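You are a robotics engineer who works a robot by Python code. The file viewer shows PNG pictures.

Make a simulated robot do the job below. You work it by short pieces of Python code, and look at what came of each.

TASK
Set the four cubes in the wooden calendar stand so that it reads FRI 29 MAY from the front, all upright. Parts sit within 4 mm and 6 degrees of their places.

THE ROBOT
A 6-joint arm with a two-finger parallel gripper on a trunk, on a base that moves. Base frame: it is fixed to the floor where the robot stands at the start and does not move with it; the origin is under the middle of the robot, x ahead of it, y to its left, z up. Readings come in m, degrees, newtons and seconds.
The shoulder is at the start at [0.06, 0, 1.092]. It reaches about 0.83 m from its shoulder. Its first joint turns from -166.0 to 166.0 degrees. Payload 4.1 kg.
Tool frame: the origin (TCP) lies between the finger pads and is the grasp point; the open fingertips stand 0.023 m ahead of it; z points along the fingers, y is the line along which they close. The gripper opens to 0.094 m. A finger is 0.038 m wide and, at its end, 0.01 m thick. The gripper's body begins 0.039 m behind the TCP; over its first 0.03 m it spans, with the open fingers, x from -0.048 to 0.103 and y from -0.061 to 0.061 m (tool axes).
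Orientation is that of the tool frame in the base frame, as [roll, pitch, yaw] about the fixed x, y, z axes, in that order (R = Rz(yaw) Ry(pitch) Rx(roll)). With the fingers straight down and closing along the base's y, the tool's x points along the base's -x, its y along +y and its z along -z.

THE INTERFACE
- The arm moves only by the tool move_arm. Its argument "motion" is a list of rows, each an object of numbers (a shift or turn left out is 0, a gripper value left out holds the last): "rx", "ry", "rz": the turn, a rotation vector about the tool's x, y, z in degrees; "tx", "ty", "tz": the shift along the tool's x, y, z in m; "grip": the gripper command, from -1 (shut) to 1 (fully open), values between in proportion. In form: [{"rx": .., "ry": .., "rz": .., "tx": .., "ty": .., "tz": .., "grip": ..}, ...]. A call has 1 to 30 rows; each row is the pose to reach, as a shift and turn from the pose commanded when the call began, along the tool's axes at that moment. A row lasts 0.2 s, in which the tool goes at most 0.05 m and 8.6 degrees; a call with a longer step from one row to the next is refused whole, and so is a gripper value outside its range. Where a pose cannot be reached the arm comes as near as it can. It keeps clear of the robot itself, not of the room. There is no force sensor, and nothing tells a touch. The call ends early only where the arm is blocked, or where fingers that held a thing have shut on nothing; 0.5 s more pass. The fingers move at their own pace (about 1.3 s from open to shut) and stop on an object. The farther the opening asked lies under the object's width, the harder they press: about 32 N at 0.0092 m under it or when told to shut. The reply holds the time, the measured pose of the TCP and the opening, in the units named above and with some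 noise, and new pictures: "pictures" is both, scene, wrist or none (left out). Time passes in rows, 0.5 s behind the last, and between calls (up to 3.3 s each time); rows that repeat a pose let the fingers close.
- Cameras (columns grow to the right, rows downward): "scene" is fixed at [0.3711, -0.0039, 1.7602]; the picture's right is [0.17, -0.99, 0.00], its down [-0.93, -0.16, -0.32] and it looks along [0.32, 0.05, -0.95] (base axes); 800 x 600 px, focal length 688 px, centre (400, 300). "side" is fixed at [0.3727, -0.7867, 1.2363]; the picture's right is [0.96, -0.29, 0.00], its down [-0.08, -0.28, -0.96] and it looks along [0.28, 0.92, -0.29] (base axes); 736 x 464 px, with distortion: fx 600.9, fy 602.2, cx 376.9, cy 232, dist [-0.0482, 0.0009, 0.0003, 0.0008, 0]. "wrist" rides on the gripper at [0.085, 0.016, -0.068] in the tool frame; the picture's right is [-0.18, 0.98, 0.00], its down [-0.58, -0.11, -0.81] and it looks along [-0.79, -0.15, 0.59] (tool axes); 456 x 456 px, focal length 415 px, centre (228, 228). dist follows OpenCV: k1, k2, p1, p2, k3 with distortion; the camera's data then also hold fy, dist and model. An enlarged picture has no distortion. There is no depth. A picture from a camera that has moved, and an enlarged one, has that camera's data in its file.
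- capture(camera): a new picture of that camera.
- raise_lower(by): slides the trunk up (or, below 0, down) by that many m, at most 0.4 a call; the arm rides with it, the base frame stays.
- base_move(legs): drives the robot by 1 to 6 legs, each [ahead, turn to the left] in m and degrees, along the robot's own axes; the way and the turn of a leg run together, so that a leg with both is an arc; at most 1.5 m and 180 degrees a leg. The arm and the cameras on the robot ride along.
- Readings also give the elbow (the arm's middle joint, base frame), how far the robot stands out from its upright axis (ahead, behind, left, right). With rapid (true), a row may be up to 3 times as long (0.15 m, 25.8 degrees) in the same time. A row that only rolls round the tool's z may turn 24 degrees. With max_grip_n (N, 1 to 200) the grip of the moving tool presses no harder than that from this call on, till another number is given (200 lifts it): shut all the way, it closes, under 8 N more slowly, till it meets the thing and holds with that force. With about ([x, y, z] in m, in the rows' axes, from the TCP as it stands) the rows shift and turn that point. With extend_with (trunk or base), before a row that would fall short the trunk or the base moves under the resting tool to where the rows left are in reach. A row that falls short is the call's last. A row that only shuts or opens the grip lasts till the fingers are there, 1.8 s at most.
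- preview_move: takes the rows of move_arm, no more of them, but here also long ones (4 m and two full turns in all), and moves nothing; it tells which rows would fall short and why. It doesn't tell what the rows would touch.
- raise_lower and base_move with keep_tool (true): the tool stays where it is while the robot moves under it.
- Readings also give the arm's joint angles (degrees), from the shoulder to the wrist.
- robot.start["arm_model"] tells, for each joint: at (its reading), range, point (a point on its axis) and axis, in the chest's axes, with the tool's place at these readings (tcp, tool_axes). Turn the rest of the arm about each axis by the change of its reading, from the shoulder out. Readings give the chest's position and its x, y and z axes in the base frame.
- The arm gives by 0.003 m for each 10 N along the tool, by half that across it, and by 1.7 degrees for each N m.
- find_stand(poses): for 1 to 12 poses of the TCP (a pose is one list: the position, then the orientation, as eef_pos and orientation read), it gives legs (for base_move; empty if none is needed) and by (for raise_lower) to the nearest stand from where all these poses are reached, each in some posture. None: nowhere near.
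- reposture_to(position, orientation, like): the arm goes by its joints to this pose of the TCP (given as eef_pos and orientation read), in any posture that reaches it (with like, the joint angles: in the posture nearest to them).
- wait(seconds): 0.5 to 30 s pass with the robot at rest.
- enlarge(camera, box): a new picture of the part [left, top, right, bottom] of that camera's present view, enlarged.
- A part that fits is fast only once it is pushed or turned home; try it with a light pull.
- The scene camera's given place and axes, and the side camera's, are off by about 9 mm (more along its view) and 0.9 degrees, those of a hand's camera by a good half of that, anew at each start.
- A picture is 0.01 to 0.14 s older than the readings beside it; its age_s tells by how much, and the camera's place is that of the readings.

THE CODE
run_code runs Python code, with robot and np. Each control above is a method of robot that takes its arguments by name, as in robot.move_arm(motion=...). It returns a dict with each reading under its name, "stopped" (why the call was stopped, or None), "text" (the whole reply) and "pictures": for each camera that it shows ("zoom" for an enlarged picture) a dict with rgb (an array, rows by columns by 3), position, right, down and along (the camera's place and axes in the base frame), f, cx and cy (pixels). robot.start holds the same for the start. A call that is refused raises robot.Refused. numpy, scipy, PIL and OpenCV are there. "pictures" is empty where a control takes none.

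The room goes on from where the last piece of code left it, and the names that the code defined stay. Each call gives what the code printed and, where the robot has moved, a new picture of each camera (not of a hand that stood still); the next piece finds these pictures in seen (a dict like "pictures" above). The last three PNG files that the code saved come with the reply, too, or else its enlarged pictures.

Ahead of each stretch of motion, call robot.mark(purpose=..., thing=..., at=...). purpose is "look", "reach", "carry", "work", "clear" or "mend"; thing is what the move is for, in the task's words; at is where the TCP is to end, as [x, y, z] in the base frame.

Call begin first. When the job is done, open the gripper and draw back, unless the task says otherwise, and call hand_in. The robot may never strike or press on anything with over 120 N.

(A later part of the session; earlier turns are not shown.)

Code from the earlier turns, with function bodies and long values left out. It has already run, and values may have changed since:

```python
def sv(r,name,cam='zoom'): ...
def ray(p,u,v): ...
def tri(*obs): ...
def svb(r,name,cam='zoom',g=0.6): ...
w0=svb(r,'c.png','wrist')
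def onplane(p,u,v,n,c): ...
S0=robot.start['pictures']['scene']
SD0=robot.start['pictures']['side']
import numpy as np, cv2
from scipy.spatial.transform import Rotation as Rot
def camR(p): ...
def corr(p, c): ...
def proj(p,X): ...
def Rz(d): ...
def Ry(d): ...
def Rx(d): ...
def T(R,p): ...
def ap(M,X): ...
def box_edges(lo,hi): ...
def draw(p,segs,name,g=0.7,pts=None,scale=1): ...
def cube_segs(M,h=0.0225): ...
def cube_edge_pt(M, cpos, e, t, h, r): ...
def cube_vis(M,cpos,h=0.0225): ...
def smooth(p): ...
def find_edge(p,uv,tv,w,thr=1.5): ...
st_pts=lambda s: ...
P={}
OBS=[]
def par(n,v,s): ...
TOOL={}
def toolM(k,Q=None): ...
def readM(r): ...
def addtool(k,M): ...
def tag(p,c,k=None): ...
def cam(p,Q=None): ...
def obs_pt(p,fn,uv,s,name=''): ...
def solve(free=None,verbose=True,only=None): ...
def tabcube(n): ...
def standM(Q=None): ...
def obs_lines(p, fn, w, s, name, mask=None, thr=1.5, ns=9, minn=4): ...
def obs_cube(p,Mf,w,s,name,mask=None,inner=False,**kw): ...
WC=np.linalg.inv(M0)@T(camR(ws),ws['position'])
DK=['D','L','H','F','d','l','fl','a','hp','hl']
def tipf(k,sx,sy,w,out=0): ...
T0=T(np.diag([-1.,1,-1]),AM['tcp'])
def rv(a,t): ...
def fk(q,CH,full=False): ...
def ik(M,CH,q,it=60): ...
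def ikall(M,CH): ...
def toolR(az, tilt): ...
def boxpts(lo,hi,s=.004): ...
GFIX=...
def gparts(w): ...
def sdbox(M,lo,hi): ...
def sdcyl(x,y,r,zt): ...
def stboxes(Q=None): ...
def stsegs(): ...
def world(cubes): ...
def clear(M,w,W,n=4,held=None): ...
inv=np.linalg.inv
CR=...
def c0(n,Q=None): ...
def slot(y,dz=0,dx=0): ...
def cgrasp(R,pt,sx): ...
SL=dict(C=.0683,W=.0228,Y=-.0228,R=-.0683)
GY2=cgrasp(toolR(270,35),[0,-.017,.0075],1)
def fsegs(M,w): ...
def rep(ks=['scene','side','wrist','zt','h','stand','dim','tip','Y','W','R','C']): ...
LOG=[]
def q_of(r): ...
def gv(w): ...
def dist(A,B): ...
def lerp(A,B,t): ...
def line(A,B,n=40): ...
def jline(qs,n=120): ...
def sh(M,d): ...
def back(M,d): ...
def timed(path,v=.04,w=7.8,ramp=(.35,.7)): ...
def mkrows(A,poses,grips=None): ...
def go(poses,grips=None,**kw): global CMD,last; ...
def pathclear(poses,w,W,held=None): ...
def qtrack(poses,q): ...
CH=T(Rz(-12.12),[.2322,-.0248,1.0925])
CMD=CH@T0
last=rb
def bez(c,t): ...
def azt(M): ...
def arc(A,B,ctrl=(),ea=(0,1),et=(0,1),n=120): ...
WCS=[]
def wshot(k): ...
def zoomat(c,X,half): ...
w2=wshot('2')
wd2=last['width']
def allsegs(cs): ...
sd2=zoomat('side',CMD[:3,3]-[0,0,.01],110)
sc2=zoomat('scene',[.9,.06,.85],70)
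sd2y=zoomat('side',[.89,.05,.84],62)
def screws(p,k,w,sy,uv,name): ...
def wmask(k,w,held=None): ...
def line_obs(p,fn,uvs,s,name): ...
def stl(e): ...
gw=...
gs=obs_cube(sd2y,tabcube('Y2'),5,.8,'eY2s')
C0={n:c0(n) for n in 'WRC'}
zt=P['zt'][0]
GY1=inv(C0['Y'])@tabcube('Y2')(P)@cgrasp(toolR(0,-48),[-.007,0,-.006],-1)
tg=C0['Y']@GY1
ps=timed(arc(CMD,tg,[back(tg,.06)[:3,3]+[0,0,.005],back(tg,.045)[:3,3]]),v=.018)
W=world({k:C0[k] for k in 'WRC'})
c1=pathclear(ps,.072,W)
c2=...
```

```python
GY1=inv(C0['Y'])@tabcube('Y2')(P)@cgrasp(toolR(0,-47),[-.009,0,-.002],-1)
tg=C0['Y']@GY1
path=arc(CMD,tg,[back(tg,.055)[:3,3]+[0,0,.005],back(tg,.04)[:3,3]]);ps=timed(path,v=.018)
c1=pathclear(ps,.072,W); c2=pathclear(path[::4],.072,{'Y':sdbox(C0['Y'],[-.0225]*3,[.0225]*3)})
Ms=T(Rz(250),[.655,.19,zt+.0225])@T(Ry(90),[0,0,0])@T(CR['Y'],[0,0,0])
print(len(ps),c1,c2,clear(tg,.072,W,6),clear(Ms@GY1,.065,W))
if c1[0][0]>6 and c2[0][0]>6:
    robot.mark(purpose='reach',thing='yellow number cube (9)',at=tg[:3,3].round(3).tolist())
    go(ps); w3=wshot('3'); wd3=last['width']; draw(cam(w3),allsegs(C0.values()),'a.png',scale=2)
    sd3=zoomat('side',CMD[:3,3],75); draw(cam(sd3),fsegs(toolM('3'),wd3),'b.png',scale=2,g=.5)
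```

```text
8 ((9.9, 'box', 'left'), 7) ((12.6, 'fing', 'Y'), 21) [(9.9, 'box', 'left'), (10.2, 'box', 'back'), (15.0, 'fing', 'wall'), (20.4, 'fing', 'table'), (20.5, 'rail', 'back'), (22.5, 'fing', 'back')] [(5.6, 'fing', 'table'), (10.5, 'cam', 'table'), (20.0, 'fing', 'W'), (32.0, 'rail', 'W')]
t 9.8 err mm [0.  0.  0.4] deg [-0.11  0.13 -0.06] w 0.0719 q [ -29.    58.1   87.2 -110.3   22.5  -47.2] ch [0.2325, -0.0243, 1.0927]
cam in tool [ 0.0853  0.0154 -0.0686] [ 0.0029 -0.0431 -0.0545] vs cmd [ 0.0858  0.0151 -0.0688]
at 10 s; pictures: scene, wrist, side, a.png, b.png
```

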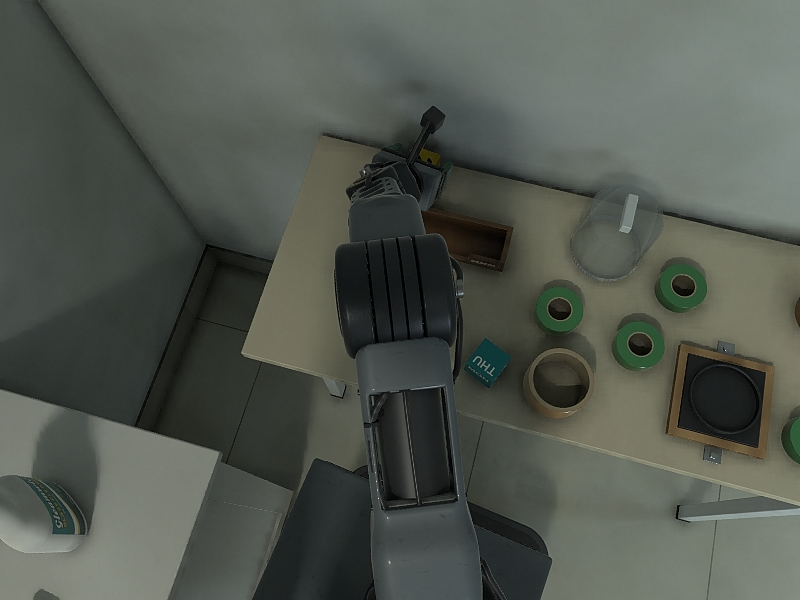

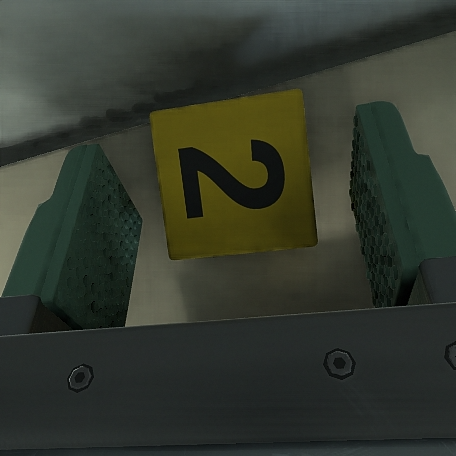

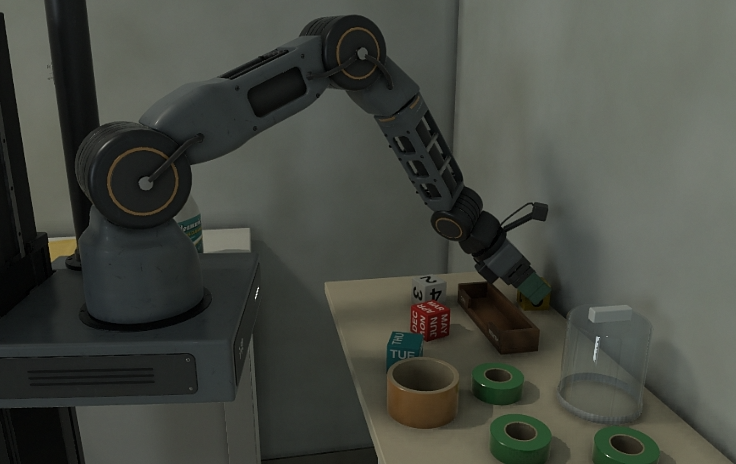

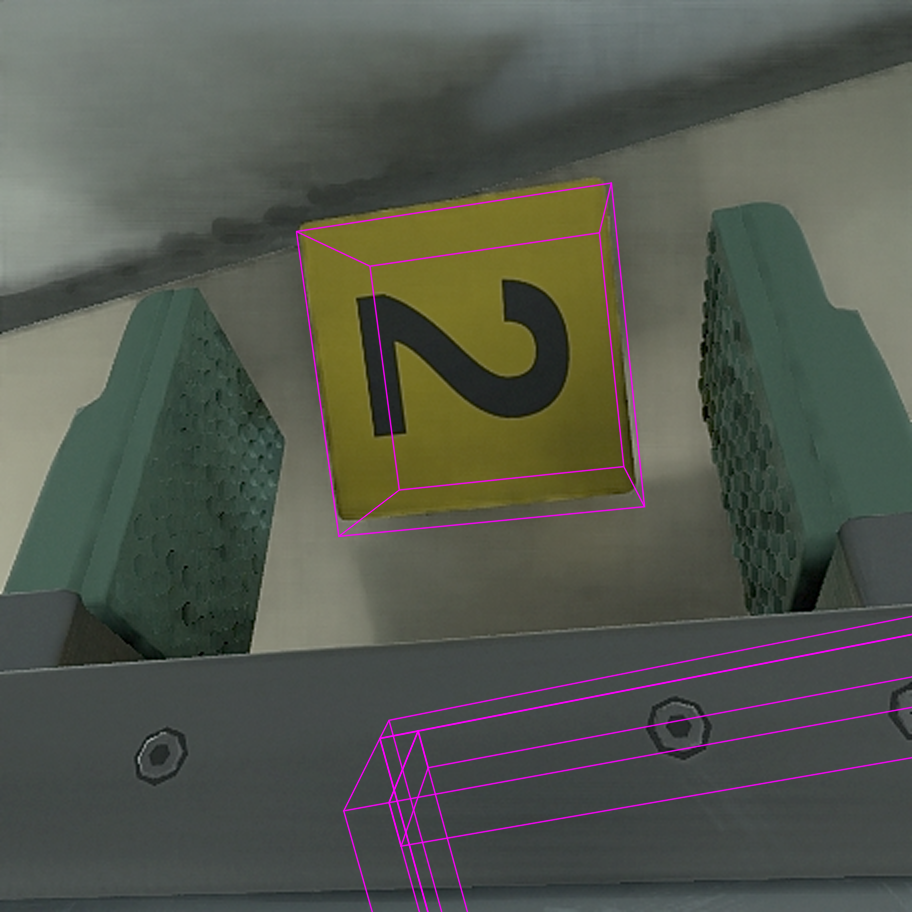

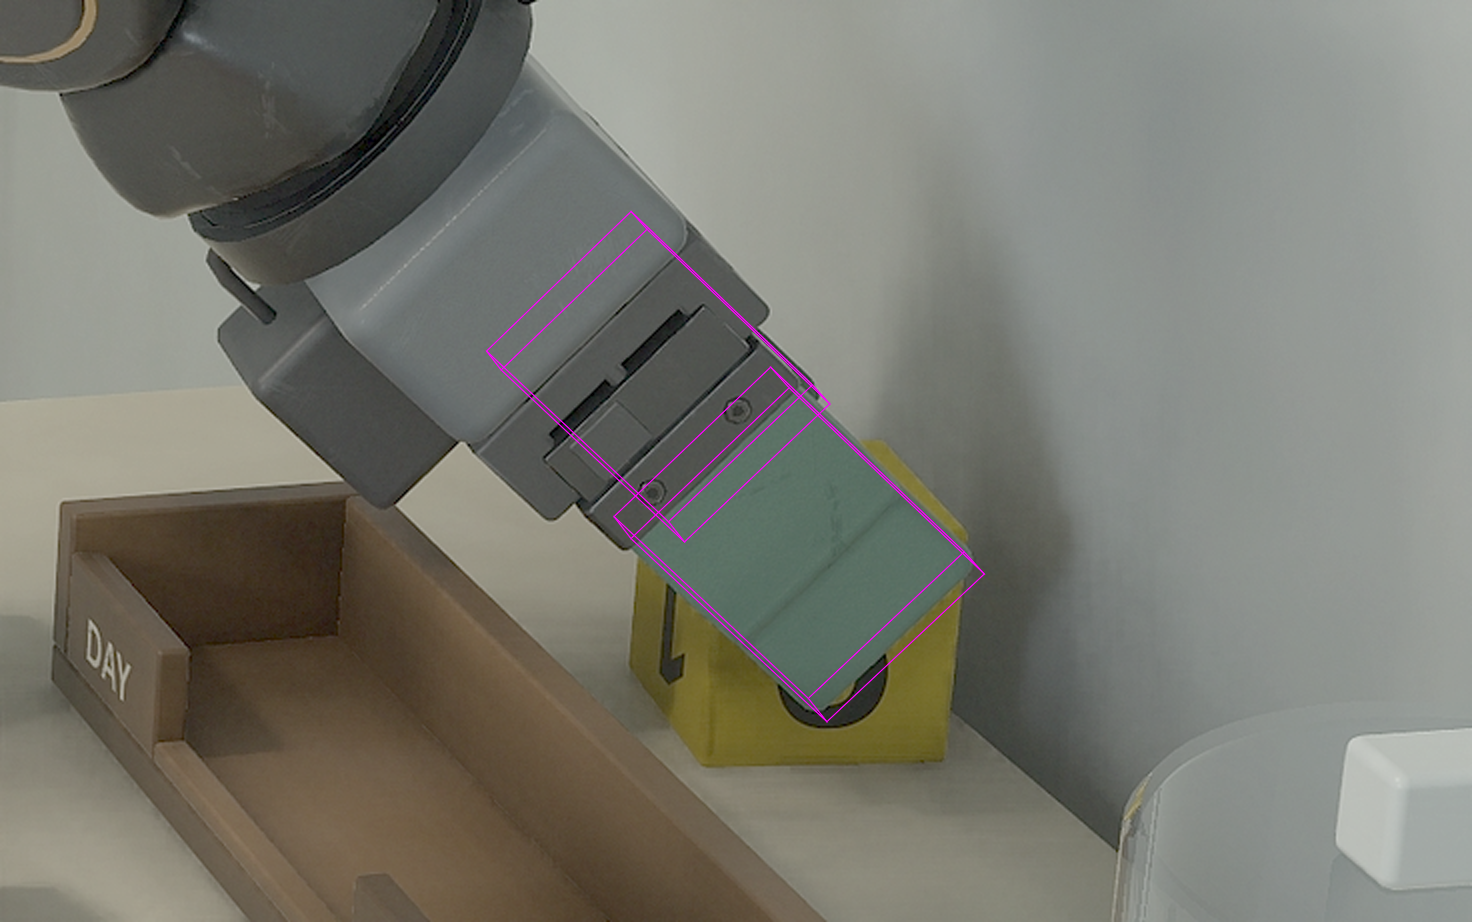

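```python
def addtool(k,M): TOOL[k]=M.copy(); par('n_'+k,np.zeros(6),[.0004]*3+[.0015]*3)
M1=CH@T0;M1[:3,3]=[.5011,-.3447,1.0974]
addtool('1',M1);addtool('2',LOG[0][0]);addtool('3',LOG[1][0])
def wshot(k):
    p=robot.capture(camera='wrist')['pictures']['wrist']; Mc=T(camR(p),p['position'])
    print('cam vs cmd',(inv(CMD)@Mc)[:3,3],Rot.from_matrix(Mc[:3,:3]@(CMD@WC)[:3,:3].T).as_rotvec(degrees=True))
    addtool(k,CMD); return tag(p,'wrist',k)
screws(sd3,'3',wd3,1,np.array([(738,410),(652,491)])/2,'fs3')
for w in (9,3):
    gw=obs_cube(w3,tabcube('Y2'),w,.8,'eY3w',wmask('3',wd3)); SG=solve()
rep(['scene','side','wrist','zt','h','stand','dim','tip','Y2','W','R','C','n_1','n_2','n_3'])
go([CMD],{0:-1},max_grip_n=25)
w4=wshot('4');wd4=last['width']
HG={}
def addheld(n,G): HG[n]=G; par('g'+n,np.zeros(6),[.002,.0005,.002,.01,.03,.01])
def heldG(n,Q=None): d=(Q or P)['g'+n];G=HG[n];return T(Rot.from_rotvec(d[3:]).as_matrix()@G[:3,:3],G[:3,3]+d[:3])
def heldM(n,k): return lambda Q:toolM(k,Q)@heldG(n,Q)
addheld('Y1',inv(GY1))
for w in (9,3):
    gw=obs_cube(w4,heldM('Y1','4'),w,.8,'hY4',wmask('4',wd4)); print(solve(['gY1'],only=lambda n:n=='hY4'),P['gY1'])
draw(cam(w4),cube_segs(heldM('Y1','4')(P)),'a.png',scale=2,pts=gw)
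```

```text
cost 68.45139287118081 bad [('eWside', 1.6), ('eY2s', 1.7)]
cost 68.51247945194274 bad [('eWside', 1.6), ('eY2s', 1.7)]
scene [-0.0023 -0.009  -0.0031  0.0042 -0.0177 -0.0033] [0.0021 0.0024 0.002  0.0023 0.002  0.0015]
side [-0.0093  0.0007  0.0089 -0.0046 -0.0001 -0.0091] [0.0008 0.0007 0.002  0.0007 0.0012 0.0009]
wrist [-0.0016 -0.0032 -0.0043  0.0117 -0.0031  0.0001] [0.0004 0.0005 0.0005 0.0019 0.0025 0.0023]
zt [0.8006] [0.0006]
h [0.0224 0.0014] [0.0001 0.0002]
stand [ 0.813   0.0266 -5.178 ] [0.0005 0.0005 0.1084]
dim [0.0311 0.0987 0.0357 0.0285 0.0233 0.0906 0.0085 0.0449 0.0285 0.0113] [0.0003 0.0003 0.0002 0.0002 0.0002 0.0003 0.0005 0.0002 0.0003 0.0005]
tip [0.0183 0.0231 0.0005] [0.0002 0.0004 0.0002]
Y2 [  0.9152   0.0761 -12.7171] [0.0005 0.0004 0.2443]
W [ 0.7413  0.1366 11.2286] [0.0006 0.0006 0.2087]
R [ 0.7005  0.0264 15.302 ] [0.0005 0.0005 0.218 ]
C [  0.6265  -0.0652 -28.3283] [0.0005 0.0006 0.1719]
n_1 [-0.     -0.     -0.0002  0.0003  0.0001  0.0001] [0.0004 0.0004 0.0003 0.0014 0.0012 0.0014]
n_2 [-0.0006  0.0003 -0.0001  0.0001  0.0001 -0.0002] [0.0003 0.0003 0.0003 0.0014 0.0014 0.0014]
n_3 [ 0.0006 -0.0003  0.0003  0.0001  0.0004  0.0009] [0.0003 0.0003 0.0003 0.0015 0.0015 0.0014]
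t 11.1 err mm [ 0.3 -0.3  0.2] deg [-0.18  0.14 -0.03] w 0.0444 q [ -28.9   58.1   87.1 -110.3   22.6  -47.3] ch [0.2325, -0.0244, 1.0927]
cam vs cmd [ 0.0859  0.0153 -0.0684] [-0.1346  0.0921  0.0176]
cost 0.21394101873649932 bad []
{'gY1': array([0.0005, 0.0005, 0.0006, 0.0081, 0.029 , 0.0079])} [ 0.001   0.      0.0008 -0.0005 -0.0047  0.0005]
cost 0.2155977454818137 bad []
{'gY1': array([0.0005, 0.0005, 0.0006, 0.0081, 0.029 , 0.0079])} [ 0.001   0.      0.0008 -0.0002 -0.0047  0.0005]
at 11 s; pictures: scene, wrist, side, a.png
```

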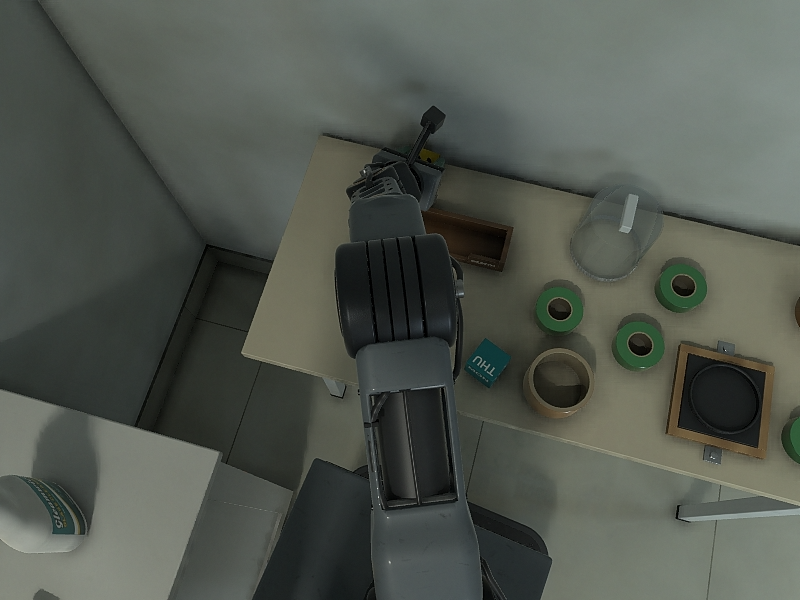

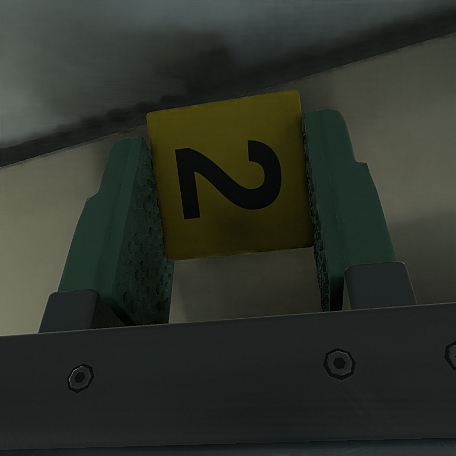

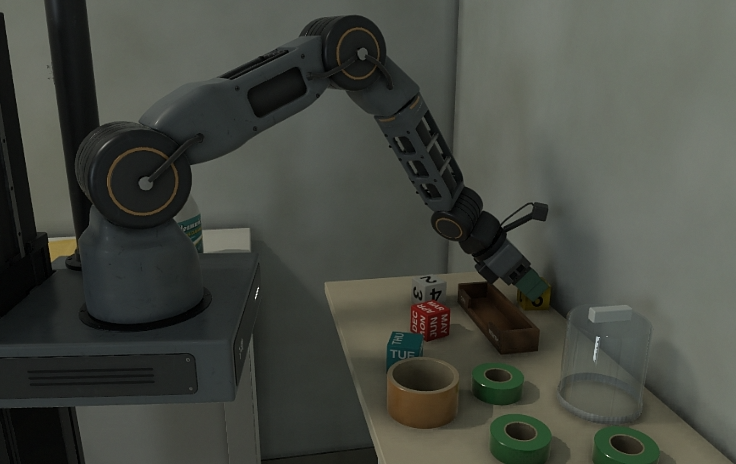

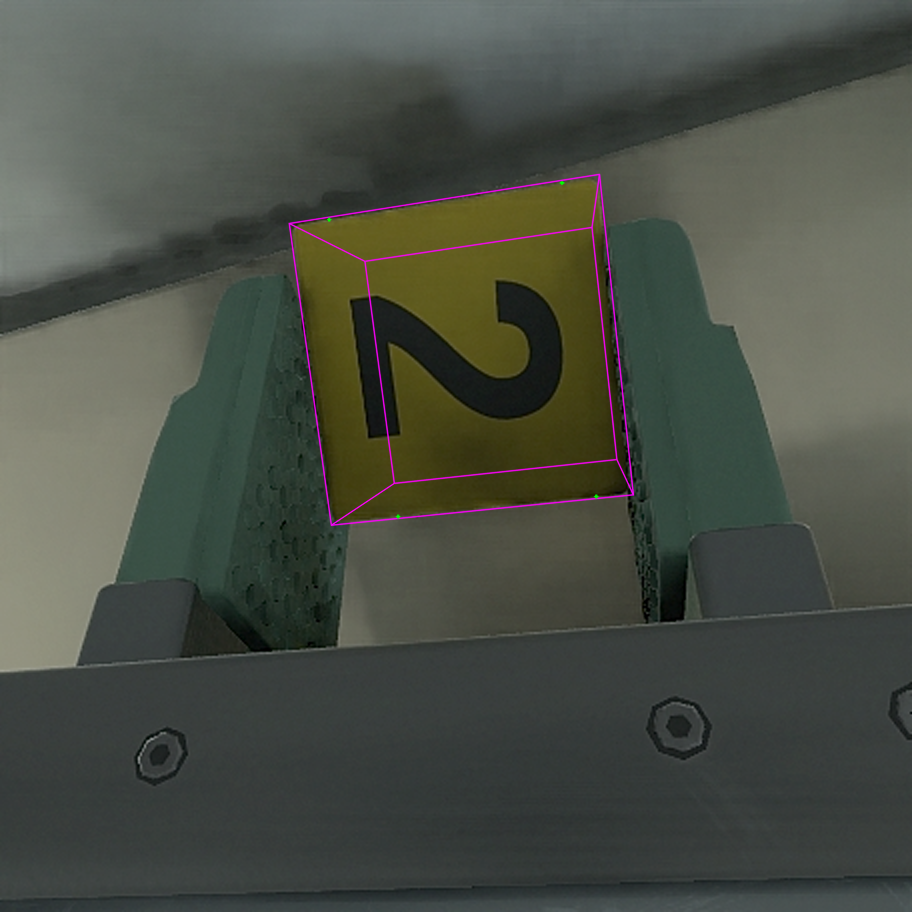

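```python
zt=P['zt'][0];C0={n:c0(n) for n in 'WRC'};W=world(C0)
qc=q_of(last);print(inv(CMD)@fk(qc,CH))
def ysetM(az,x,y): return T(Rz(az),[x,y,zt+.0225])@T(Ry(90),[0,0,0])@T(CR['Y'],[0,0,0])
for az,x,y in [(250,.655,.19),(255,.65,.175),(245,.65,.16),(260,.65,.19)]:
    Ms=ysetM(az,x,y);print(az,x,y,clear(Ms@GY1,.065,W),[o.round().tolist() for o in ikall(Ms@GY1,CH)],[o.round().tolist() for o in ikall(sh(Ms@GY1,[0,0,.08]),CH)],[o.round().tolist() for o in ikall(back(Ms@GY2,.03),CH)])
```

```text
[[ 1.      0.0027 -0.      0.0006]
 [-0.0027  1.      0.0019 -0.0002]
 [ 0.     -0.0019  1.      0.0005]
 [ 0.      0.      0.      1.    ]]
250 0.655 0.19 [(5.6, 'fing', 'table'), (10.5, 'cam', 'table'), (22.0, 'fing', 'W'), (33.4, 'rail', 'W')] [[-28.0, 44.0, 128.0, -62.0, -39.0, 11.0], [-28.0, 44.0, 128.0, 118.0, 39.0, -169.0]] [[-28.0, 28.0, 132.0, -77.0, -35.0, 28.0], [-28.0, 28.0, 132.0, 103.0, 35.0, -152.0]] [[-56.0, 77.0, 49.0, -22.0, 105.0, -21.0], [-56.0, 77.0, 49.0, 158.0, -105.0, 159.0]]
255 0.65 0.175 [(5.6, 'fing', 'table'), (10.5, 'cam', 'table'), (22.9, 'fing', 'W'), (30.3, 'rail', 'R')] [[-24.0, 44.0, 128.0, -72.0, -40.0, 12.0], [-24.0, 44.0, 128.0, 108.0, 40.0, -168.0]] [[-24.0, 28.0, 132.0, -86.0, -37.0, 30.0], [-24.0, 28.0, 132.0, 94.0, 37.0, -150.0]] [[-57.0, 72.0, 60.0, -24.0, 98.0, -22.0], [-57.0, 72.0, 60.0, 156.0, -98.0, 158.0]]
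245 0.65 0.16 [(5.6, 'fing', 'table'), (10.5, 'cam', 'table'), (18.9, 'rail', 'R'), (27.0, 'fing', 'W')] [[-24.0, 43.0, 132.0, -58.0, -40.0, 6.0]] [[-24.0, 26.0, 137.0, -72.0, -35.0, 24.0], [-24.0, 26.0, 137.0, 108.0, 35.0, -156.0]] [[-53.0, 73.0, 57.0, -20.0, 101.0, -19.0], [-53.0, 73.0, 57.0, 160.0, -101.0, 161.0]]
260 0.65 0.19 [(5.6, 'fing', 'table'), (10.5, 'cam', 'table'), (23.5, 'fing', 'W'), (24.9, 'rail', 'W')] [[-26.0, 45.0, 125.0, -78.0, -40.0, 15.0], [-26.0, 45.0, 125.0, 102.0, 40.0, -165.0]] [[-26.0, 30.0, 129.0, -91.0, -39.0, 32.0], [-26.0, 30.0, 129.0, 89.0, 39.0, -148.0]] [[-60.0, 72.0, 59.0, -26.0, 98.0, -24.0], [-60.0, 72.0, 59.0, 154.0, -98.0, 156.0]]
at 11 s; pictures: none, as the robot has not moved
```

```python
Ms=ysetM(260,.65,.19); HY=heldG('Y1'); tg=sh(Ms@inv(HY),[0,0,.0003])
def qs_for(Ml,seed):
    out=[];q=seed
    for M in Ml:
        q,e=ik(M,CH,q);assert e<1e-4,e;out.append(q)
    return out
qa=qs_for([CMD,sh(CMD,[-.004,0,.025]),sh(CMD,[-.03,.008,.065])],qc); qb=qs_for([tg,sh(tg,[0,0,.03]),sh(tg,[.02,-.005,.08])],[-26,45,125,-78,-40,15])[::-1]
ps=timed(jline(qa+qb),v=.035,w=7.5,ramp=(.25,.55,.85))
def show(ps,q): print(np.c_[qtrack(ps,q),[(M[:3,3]*1000).astype(int) for M in ps]])
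show(ps,qc);print(pathclear(ps,.045,{k:v for k,v in W.items() if k!='table'},HY),dist(ps[-1],tg))
print(robot.preview_move(motion=mkrows(CMD,ps[:30]))['text'])
```

```text
[[ -29   57   88 -110   22  -48    0  900   80  858]
 [ -29   54   90 -107   22  -50    0  896   80  876]
 [ -30   49   94 -105   23  -52    0  884   85  902]
 [ -31   44  101 -103   22  -51    0  856   84  915]
 [ -30   41  105 -102   18  -46    0  836   84  913]
 [ -30   40  107 -101   15  -40    0  822   87  910]
 [ -30   38  109 -101   11  -35    0  809   92  907]
 [ -29   37  111 -101    7  -29    0  798   96  904]
 [ -29   37  112 -100    3  -24    0  786  102  903]
 [ -28   36  113 -100   -1  -18    0  775  107  901]
 [ -28   35  115 -100   -5  -12    0  765  113  901]
 [ -28   35  116 -100   -9   -6    0  754  119  900]
 [ -27   34  117 -100  -13   -1    0  743  124  901]
 [ -27   33  118 -100  -17    5    0  732  130  902]
 [ -26   33  119  -99  -21   10    0  722  135  904]
 [ -26   33  120  -99  -25   16    0  711  141  907]
 [ -26   32  121  -99  -28   21    0  701  146  909]
 [ -25   32  122  -98  -32   26    0  690  150  913]
 [ -25   31  123  -98  -36   32    0  679  155  916]
 [ -24   31  125  -96  -39   36    0  667  158  918]
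 [ -25   35  126  -88  -39   29    0  653  162  892]
 [ -26   39  127  -82  -39   21    0  644  162  864]
 [ -26   43  126  -79  -39   17    0  644  162  846]
 [ -26   44  125  -78  -39   16    0  645  163  837]]
((-8.0, 'held', 'W'), 11) (np.float64(2.967972893594713e-08), np.float64(1.865584700708607e-05))
every row is in reach
at 11 s; pictures: scene, wrist, side
```

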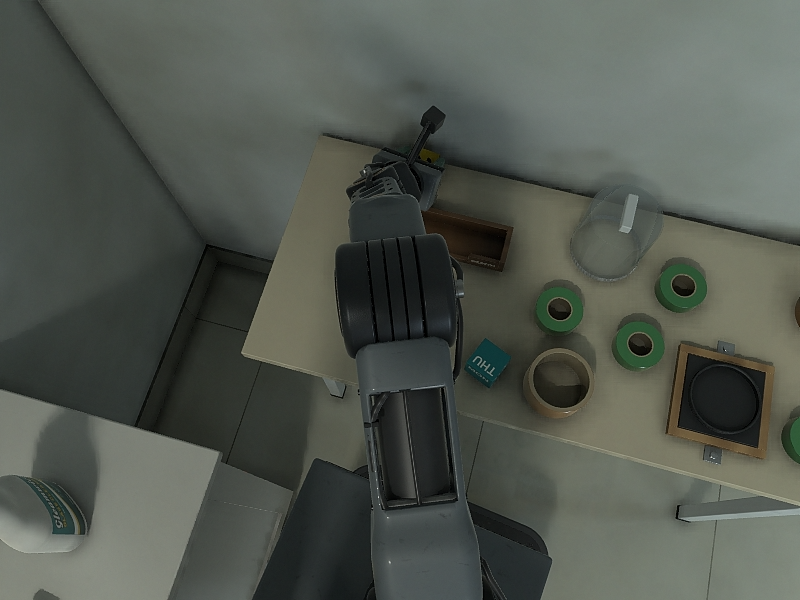

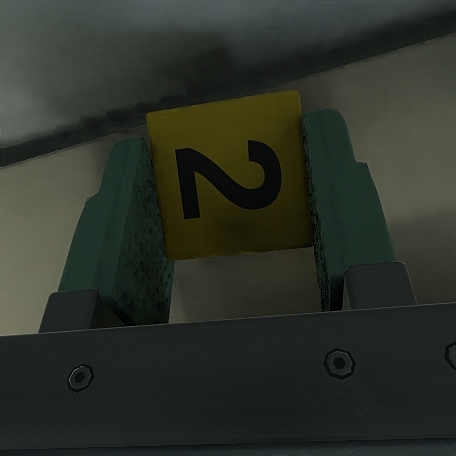

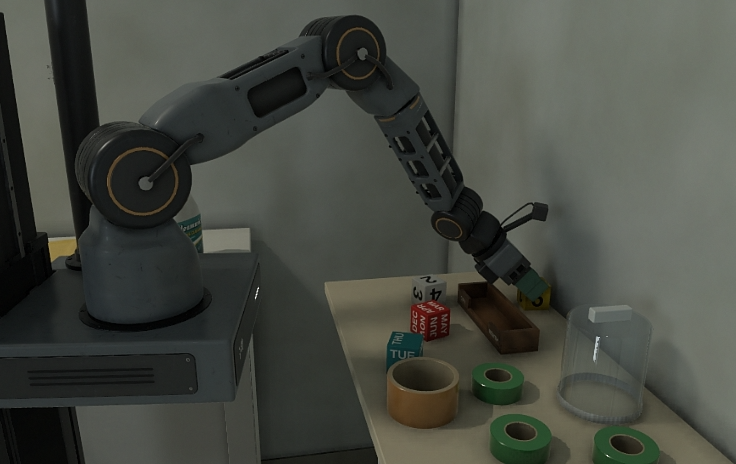

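```python
def warc(A,B,qA,qB,ctrl,ew=(0,0,1,1),off=(0,0,0),n=100,e4=None,e5=None):
    # the point off (tool axes) follows a Bezier curve, the wrist joints go evenly from qA to qB
    qA,e1=ik(A,CH,qA);qB,e2=ik(B,CH,qB);assert max(e1,e2)<1e-4,(e1,e2);q=qA.copy();out=[]
    pa,pb=ap(A,off),ap(B,off);c=[pa]+[(pa if s==0 else pb)+np.array(d) for s,d in ctrl]+[pb]
    for t in np.linspace(0,1,n):
        q[3:]=qA[3:]+(qB-qA)[3:]*np.array([bez(e4 or ew,t),bez(e5 or ew,t),bez(ew,t)]);p=bez(c,t)
        for _ in range(8):
            F,pts,ax=fk(q,CH,True);x=ap(F,off);q[:3]+=np.degrees(np.linalg.solve(np.cross(ax[:3],x-pts[:3]).T,p-x))
        out.append(fk(q,CH))
    out[0]=A;out[-1]=B;return out
ps=timed(warc(CMD,tg,qc,qb[-1],[(0,[-.01,0,.15]),(1,[0,0,.16]),(1,[0,0,.07])],ew=(0,0,.6,1,1),off=HY[:3,3]),v=.035,w=7.5,ramp=(.25,.55,.85))
show(ps,qc);print(pathclear(ps[2:],.045,{k:v for k,v in W.items() if k!='table'},HY),[clear(M,.045,W,1,HY)[0] for M in ps])
print(robot.preview_move(motion=mkrows(CMD,ps[:30]))['text'])
```

```text
[[ -29   57   88 -111   23  -47    0  899   80  858]
 [ -29   53   91 -111   22  -46    0  895   81  877]
 [ -29   48   95 -110   20  -44    0  882   84  903]
 [ -30   42  101 -108   17  -41    0  861   91  929]
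 [ -30   36  106 -106   13  -37    0  836   99  946]
 [ -30   32  110 -104    9  -33    0  813  106  957]
 [ -30   29  114 -101    5  -29    0  792  113  963]
 [ -30   26  117  -99    1  -25    0  773  119  966]
 [ -30   24  120  -97   -3  -21    0  754  125  967]
 [ -30   23  122  -95   -7  -17    0  738  131  965]
 [ -30   22  124  -93  -11  -13    0  722  136  961]
 [ -30   22  126  -91  -15   -9    0  707  141  956]
 [ -29   23  127  -89  -18   -5    0  694  146  949]
 [ -29   24  128  -87  -22   -2    0  682  150  940]
 [ -28   25  129  -86  -26    2    0  672  153  930]
 [ -28   28  129  -84  -29    6    0  663  157  918]
 [ -27   30  129  -82  -32    9    0  655  159  904]
 [ -27   34  129  -80  -35   12    0  649  161  886]
 [ -26   39  127  -79  -38   15    0  645  162  864]
 [ -26   43  126  -78  -39   16    0  645  163  846]
 [ -26   44  125  -78  -39   16    0  645  163  837]]
((25.5, 'rail', 'W'), 18) [(8.2, 'held', 'table'), (18.2, 'held', 'wall'), (27.0, 'held', 'back'), (40.4, 'held', 'back'), (54.0, 'held', 'back'), (60.9, 'held', 'back'), (65.6, 'held', 'left'), (61.7, 'held', 'W'), (57.7, 'held', 'W'), (56.1, 'held', 'W'), (53.5, 'held', 'W'), (51.4, 'held', 'W'), (54.1, 'held', 'W'), (57.7, 'held', 'W'), (56.8, 'held', 'W'), (49.3, 'held', 'W'), (40.6, 'held', 'W'), (33.3, 'fing', 'W'), (26.0, 'held', 'table'), (8.6, 'held', 'table'), (0.3, 'held', 'table')]
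every row is in reach
at 11 s; pictures: scene, wrist, side
```

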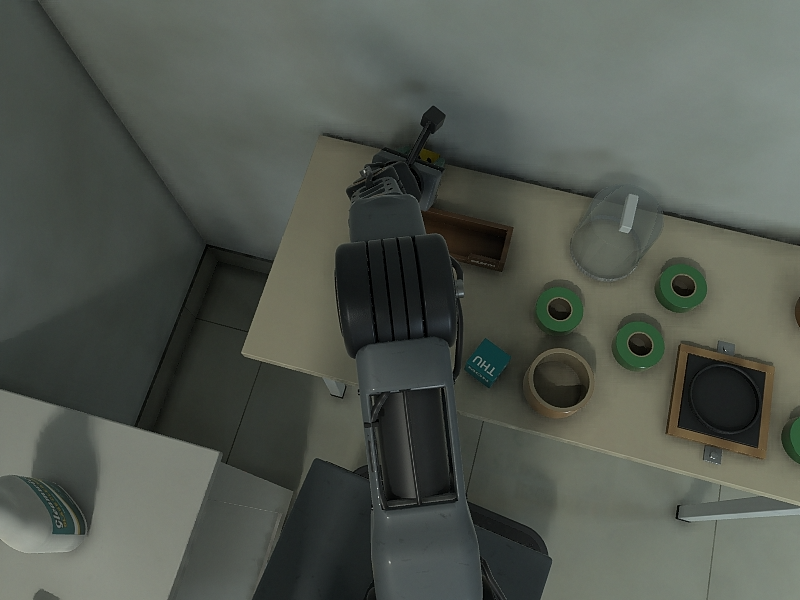

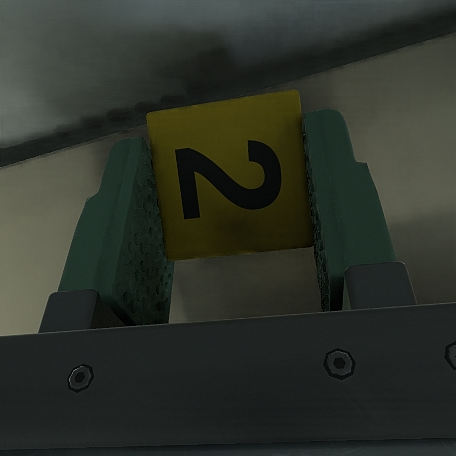

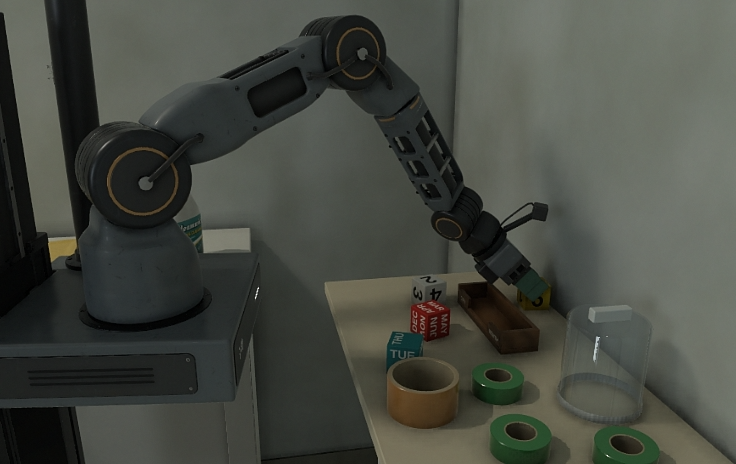

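```python
robot.mark(purpose='carry',thing='yellow number cube (9): first quarter turn, onto the table',at=tg[:3,3].round(3).tolist())
go(ps[:-1]+[sh(tg,[0,0,.002]),tg])
w5=wshot('5');wd5=last['width']
draw(cam(w5),allsegs(list(C0.values())+[heldM('Y1','5')(P)]),'a.png',scale=2)
sc5=zoomat('scene',Ms[:3,3]+[0.02,-.04,0],80); draw(cam(sc5),cube_segs(heldM('Y1','5')(P)),'b.png')
sd5=zoomat('side',Ms[:3,3],70); draw(cam(sd5),cube_segs(heldM('Y1','5')(P)),'c.png')
```

```text
t 15.8 err mm [ 0.3 -0.6  0.7] deg [ 0.15 -0.15 -0.15] w 0.0444 q [-25.9  44.1 124.9 -78.1 -39.4  15.8] ch [0.2326, -0.0243, 1.0927]
cam vs cmd [ 0.0846  0.0158 -0.0693] [ 0.1765 -0.0905 -0.1497]
at 16 s; pictures: scene, wrist, side, a.png, b.png, c.png
```

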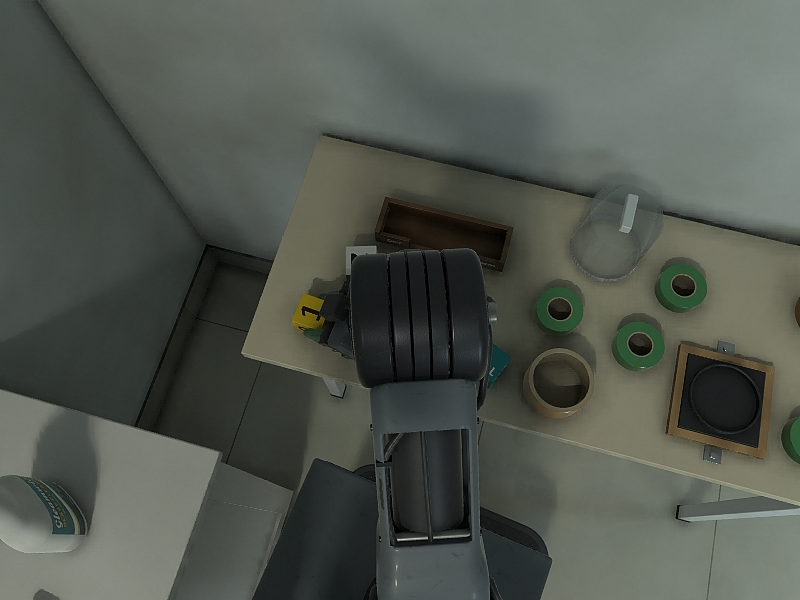

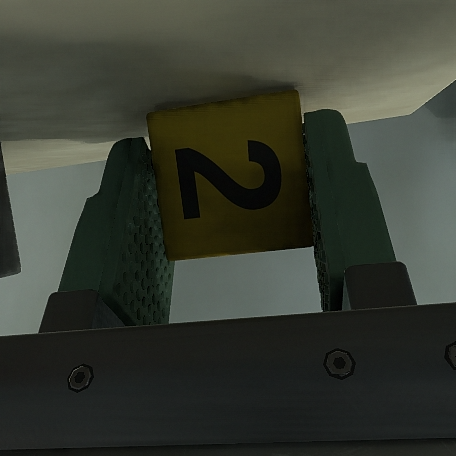

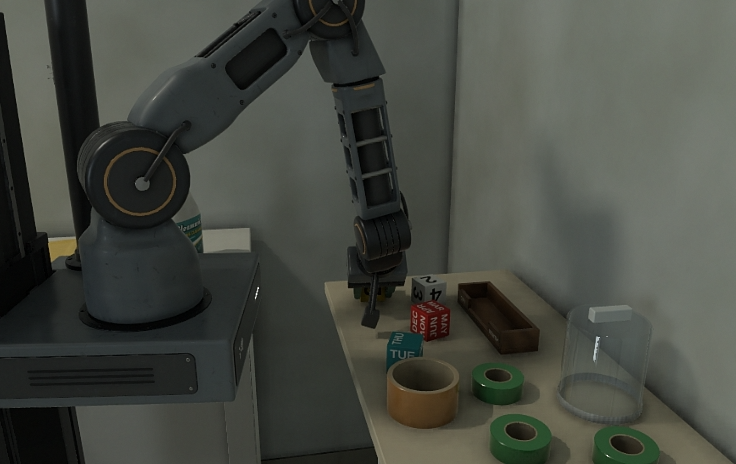

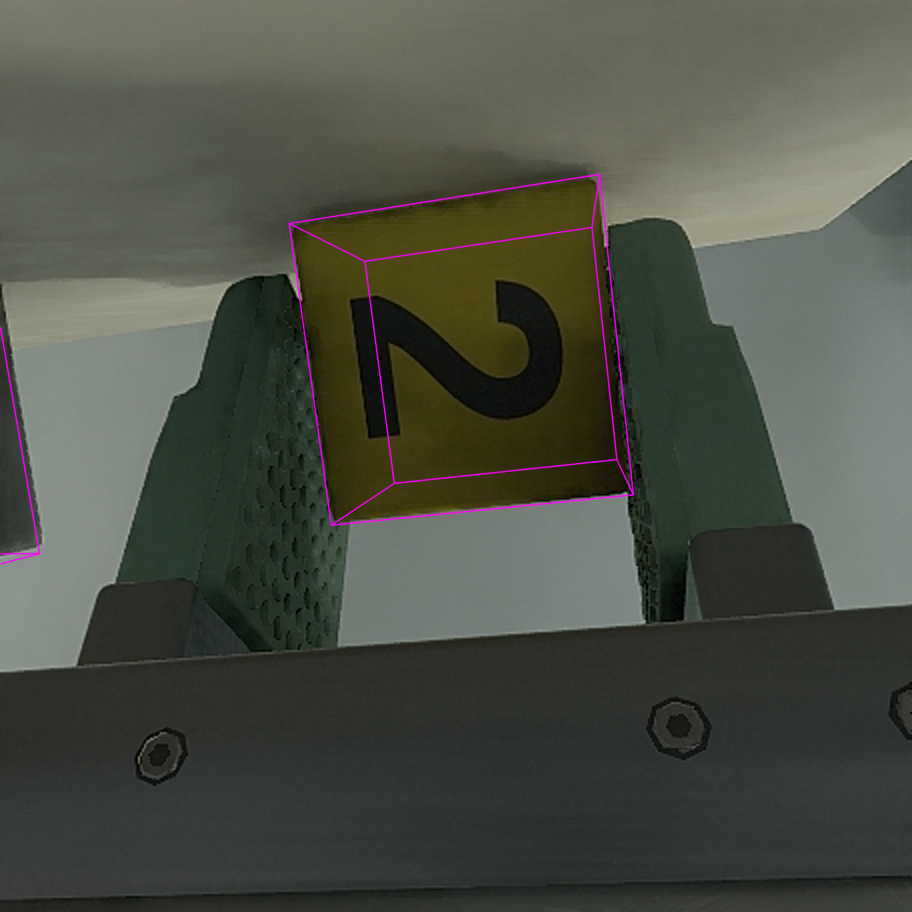

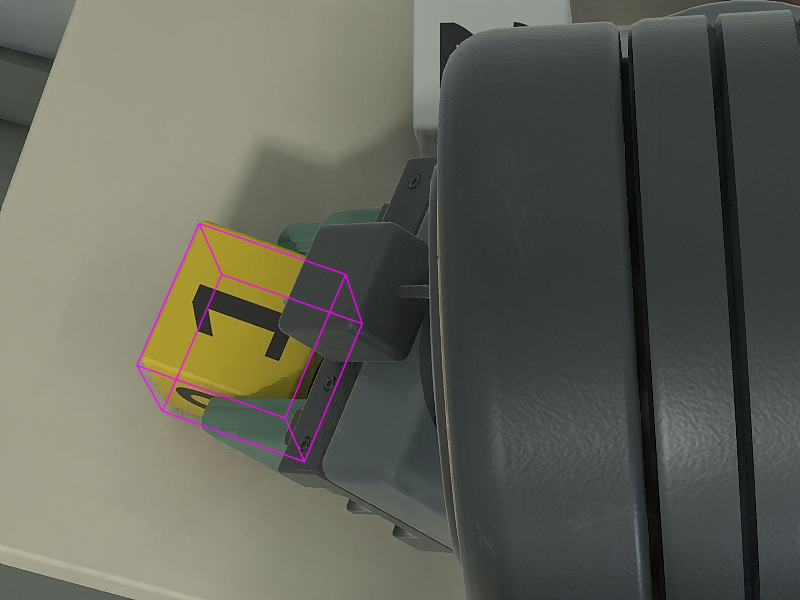

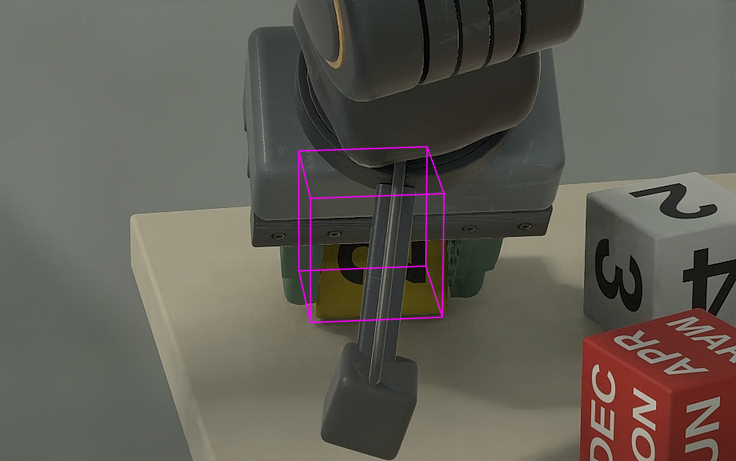

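```python
par('rs',[.0265,.0215,.040,-.0475],[.001,.002,.002,.002])
def rail(p,k,lst,name,s=.8):
    # lst: (side x, index -2..2, u, v)
    obs_pt(p,lambda Q:ap(toolM(k,Q),[[sx*Q['rs'][0],np.sign(i)*Q['rs'][abs(i)],Q['rs'][3]] for sx,i,u,v in lst]),np.array([l[2:] for l in lst]),s,name)
rail(w0,'0',[(1,-1,240/3,1133/3),(1,1,1018/3,1090/3)],'rs0')
rail(sd5,'5',[(1,2,278,235.5),(1,1,334,233.5),(1,-1,470,228),(1,-2,526,226)],'rs5')
rail(sc2,'2',[(1,-2,280,261),(1,-1,348,287),(1,1,518,353),(1,2,589,380)],'rs2')
rail(sc5,'5',[(-1,-2,414,181),(-1,1,330,384),(-1,2,305,444)],'rs5c')
SG=solve()
gs=obs_cube(sc5,heldM('Y1','5'),5,.8,'hY5c',lambda uv,X,c:uv[0]<275 and uv[1]<300 or uv[0]<200)
gd=obs_cube(sd5,heldM('Y1','5'),5,.8,'hY5s',lambda uv,X,c:uv[1]>310 and not 360<uv[0]<402)
gw=obs_cube(w5,tabcube('W'),3,1,'eW5',wmask('5',wd5),minn=3)
SG=solve()
rep(['scene','side','wrist','zt','h','stand','dim','tip','rs','gY1','W','R','C','n_1','n_2','n_3','n_5'])
print('gap under cube',heldM('Y1','5')(P)[2,3]-P['h'][0]-P['zt'])
zt=P['zt'][0];C0={n:c0(n) for n in 'WRC'};C0['Y']=heldM('Y1','5')(P);W=world(C0)
GFIX['box']=boxpts([-.0485,-.018,-.085],[-.028,.018,-.0465])
GFIX['rail']=boxpts([-.028,-.052,-.1],[.028,.052,-.039])
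for f,c in[(43,.016),(41,.018),(40,.02)]:
    GR=cgrasp(toolR(90,f),[0,c,.0075],1);print(f,c,clear(C0['R']@GR,.068,W,5),clear(slot(SL['R'])@GR,.055,W,4))
```

```text
cost 76.95682597772614 bad [('eWside', 1.6), ('eY2s', 1.9)]
cost 78.1526383343549 bad [('eWside', 1.6), ('eY2s', 1.9)]
scene [-0.     -0.008  -0.0061  0.0041 -0.0196 -0.0047] [0.0016 0.0017 0.0014 0.0017 0.0016 0.001 ]
side [-0.0088  0.0005  0.0058 -0.0048 -0.0018 -0.01  ] [0.0007 0.0006 0.0014 0.0006 0.0008 0.0008]
wrist [-0.0009 -0.0028 -0.0051  0.0108 -0.0068 -0.0031] [0.0002 0.0004 0.0004 0.0016 0.0017 0.0019]
zt [0.8006] [0.0004]
h [0.0225 0.0014] [0.     0.0002]
stand [ 0.8123  0.0262 -5.0815] [0.0004 0.0003 0.0891]
dim [0.0312 0.0989 0.0358 0.0285 0.0233 0.0909 0.0086 0.045  0.0286 0.0113] [0.0003 0.0002 0.0002 0.0002 0.0002 0.0003 0.0006 0.0002 0.0003 0.0005]
tip [0.0183 0.0228 0.0007] [0.0002 0.0004 0.0002]
rs [ 0.0261  0.0217  0.0395 -0.0486] [0.0002 0.0001 0.0001 0.0004]
gY1 [0.0011 0.0001 0.0002 0.0024 0.0012 0.0002] [0.0003 0.0002 0.0005 0.0066 0.0123 0.0055]
W [ 0.7402  0.1363 11.3172] [0.0003 0.0003 0.198 ]
R [ 0.6995  0.0257 15.4158] [0.0003 0.0003 0.2057]
C [  0.6254  -0.0662 -28.2157] [0.0003 0.0004 0.1628]
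n_1 [-0.0002 -0.0001 -0.0003  0.      0.0002 -0.    ] [0.0004 0.0004 0.0003 0.0014 0.0012 0.0014]
n_2 [-0.0007  0.0004 -0.0003 -0.0011  0.0004 -0.0007] [0.0003 0.0003 0.0003 0.0013 0.0013 0.0012]
n_3 [ 0.0006 -0.      0.      0.0003  0.0004  0.0009] [0.0003 0.0003 0.0003 0.0015 0.0015 0.0014]
n_5 [ 0.0003 -0.0002  0.0005 -0.0003 -0.0002  0.0003] [0.0003 0.0003 0.0003 0.0014 0.0014 0.0013]
gap under cube [0.0011]
43 0.016 [(8.6, 'box', 'day'), (10.7, 'fing', 'table'), (11.5, 'fing', 'R'), (16.1, 'fing', 'mon'), (20.0, 'rail', 'W')] [(2.9, 'fing', 'back'), (8.5, 'cam', 'left'), (10.1, 'fing', 'mon'), (10.4, 'cam', 'back')]
41 0.018 [(7.3, 'box', 'day'), (11.5, 'fing', 'R'), (11.8, 'fing', 'table'), (16.2, 'fing', 'mon'), (18.0, 'wrist', 'wall')] [(2.9, 'fing', 'back'), (10.1, 'fing', 'mon'), (12.8, 'cam', 'left'), (15.2, 'cam', 'back')]
40 0.02 [(7.5, 'box', 'day'), (11.5, 'fing', 'R'), (13.4, 'fing', 'table'), (16.2, 'wrist', 'wall'), (16.7, 'fing', 'mon')] [(2.9, 'fing', 'back'), (10.1, 'fing', 'mon'), (15.1, 'cam', 'left'), (17.5, 'cam', 'back')]
at 16 s; pictures: none, as the robot has not moved
```

```python
GR=cgrasp(toolR(90,42),[0,.018,.0075],1); tg=C0['R']@GR; pre=sh(tg,[0,0,.04])
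qR=ikall(pre,CH);print(qR)
A=sh(CMD,[0,0,-.0007])
path=warc(A,pre,q_of(last),[-25,62,70,-3,95,-3],[(0,[0,-.02,.10]),(1,[-.03,.0,.08]),(1,[0,0,.03])],ew=(0,0,.55,1,1))
ps=timed(path,v=.035,w=7.8,ramp=(.3,.7));show(ps,q_of(last));print([clear(M,.068,W,1)[0] for M in ps])
print(robot.preview_move(motion=mkrows(CMD,ps[:30]))['text'])
```

```text
[array([-22.8195,  65.6759,  64.0515,  -3.5316,  98.1735,  -3.6582])]
[[-26  42 126 -78 -39  16   0 645 160 846]
 [-26  37 129 -76 -36  15   0 647 152 868]
 [-26  31 132 -72 -29  14   0 653 138 890]
 [-28  26 134 -68 -21  13   0 659 126 904]
 [-30  24 134 -63 -12  12   0 665 115 913]
 [-31  22 133 -59  -3  11   0 672 104 920]
 [-33  22 131 -54   6   9   0 678  94 925]
 [-34  23 128 -49  15   8   0 684  85 928]
 [-35  24 124 -44  24   7   0 690  77 930]
 [-35  27 119 -39  32   6   0 696  70 930]
 [-35  30 114 -35  40   5   0 701  63 930]
 [-34  33 109 -31  48   3   0 706  58 928]
 [-33  37 103 -27  56   2   0 711  53 926]
 [-32  41  97 -23  63   1   0 715  48 923]
 [-30  45  91 -19  70   0   0 720  44 919]
 [-28  49  85 -15  78  -1   0 724  41 914]
 [-26  54  78 -11  85  -2   0 728  38 908]
 [-24  59  72  -7  92  -3   0 732  36 900]
 [-23  63  66  -4  97  -3   0 734  35 890]
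 [-23  66  64  -4  98  -4   0 735  35 882]]
[(10.7, 'fing', 'Y'), (5.4, 'fing', 'Y'), (21.3, 'fing', 'Y'), (34.9, 'fing', 'Y'), (44.7, 'fing', 'Y'), (51.2, 'fing', 'Y'), (56.8, 'fing', 'Y'), (62.4, 'fing', 'Y'), (61.9, 'fing', 'R'), (59.7, 'fing', 'R'), (58.3, 'fing', 'W'), (55.5, 'fing', 'W'), (51.9, 'fing', 'R'), (46.7, 'fing', 'R'), (41.8, 'fing', 'R'), (37.1, 'fing', 'R'), (32.2, 'fing', 'R'), (26.7, 'fing', 'R'), (21.3, 'fing', 'R'), (17.1, 'fing', 'R')]
every row is in reach
at 16 s; pictures: scene, wrist, side
```

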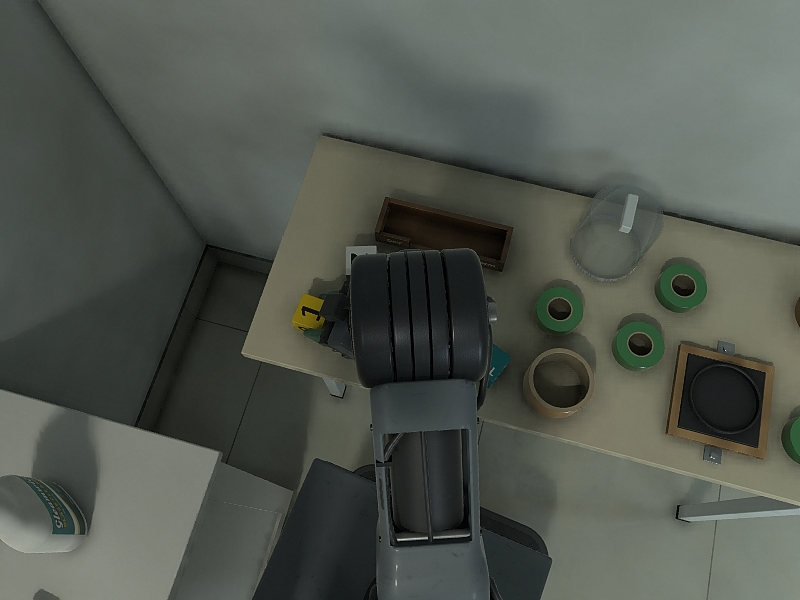

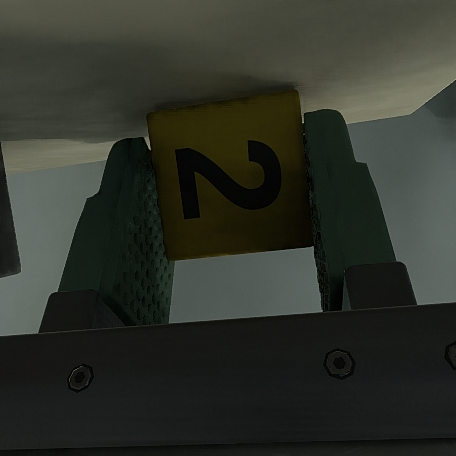

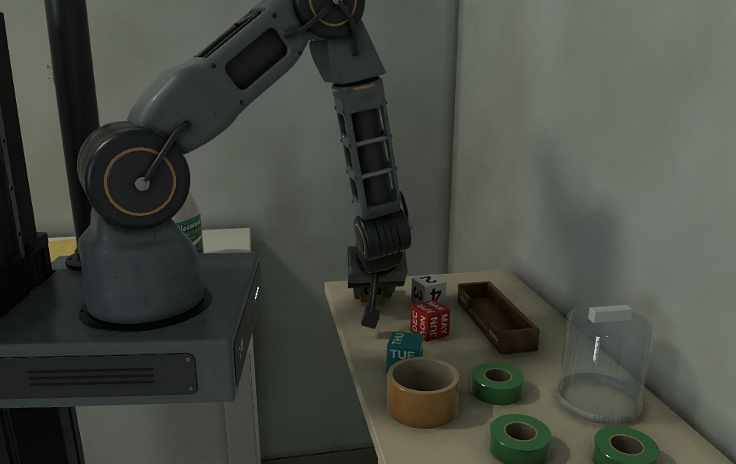

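```python
path=warc(A,pre,q_of(last),[-25,62,70,-3,95,-3],[(0,[-.005,-.025,.06]),(0,[-.005,-.04,.11]),(1,[-.03,.0,.07]),(1,[0,0,.03])],ew=(0,0,.1,.7,1,1))
ps=timed(path,v=.035,w=7.8,ramp=(.3,.7));c=pathclear(path[2::3],.068,{k:v for k,v in W.items() if k!='table'});print(c,len(ps))
assert c[0][0]>7
robot.mark(purpose='clear',thing='yellow number cube (9)',at=A[:3,3].round(3).tolist())
go([CMD],{0:gv(.068)})
robot.mark(purpose='reach',thing='red month cube (MAY)',at=tg[:3,3].round(3).tolist())
go(ps)
w6=wshot('6');wd6=last['width']
draw(cam(w6),allsegs(C0.values()),'a.png',scale=2)
sc6=zoomat('scene',[.7,.1,.84],110); draw(cam(sc6),allsegs(C0.values()),'b.png')
sd6=zoomat('side',CMD[:3,3]+[.04,0,0],100); draw(cam(sd6),[],'c.png',scale=2,g=.5)
```

```text
((9.7, 'fing', 'Y'), 3) 20
t 16.6 err mm [-1.3  0.4  0.2] deg [ 0.15 -0.15 -0.05] w 0.0683 q [-25.9  44.  125.1 -77.9 -39.4  15.5] ch [0.2325, -0.0244, 1.0927]
t 21.0 err mm [ 1.4 -0.5 -0.1] deg [-0.06 -0.02 -0.04] w 0.0683 q [-22.7  65.7  64.   -3.6  98.3  -3.7] ch [0.2327, -0.0244, 1.0927]
cam vs cmd [ 0.086   0.0158 -0.0687] [ 0.0168  0.1002 -0.0611]
at 21 s; pictures: scene, wrist, side, a.png, b.png, c.png
```

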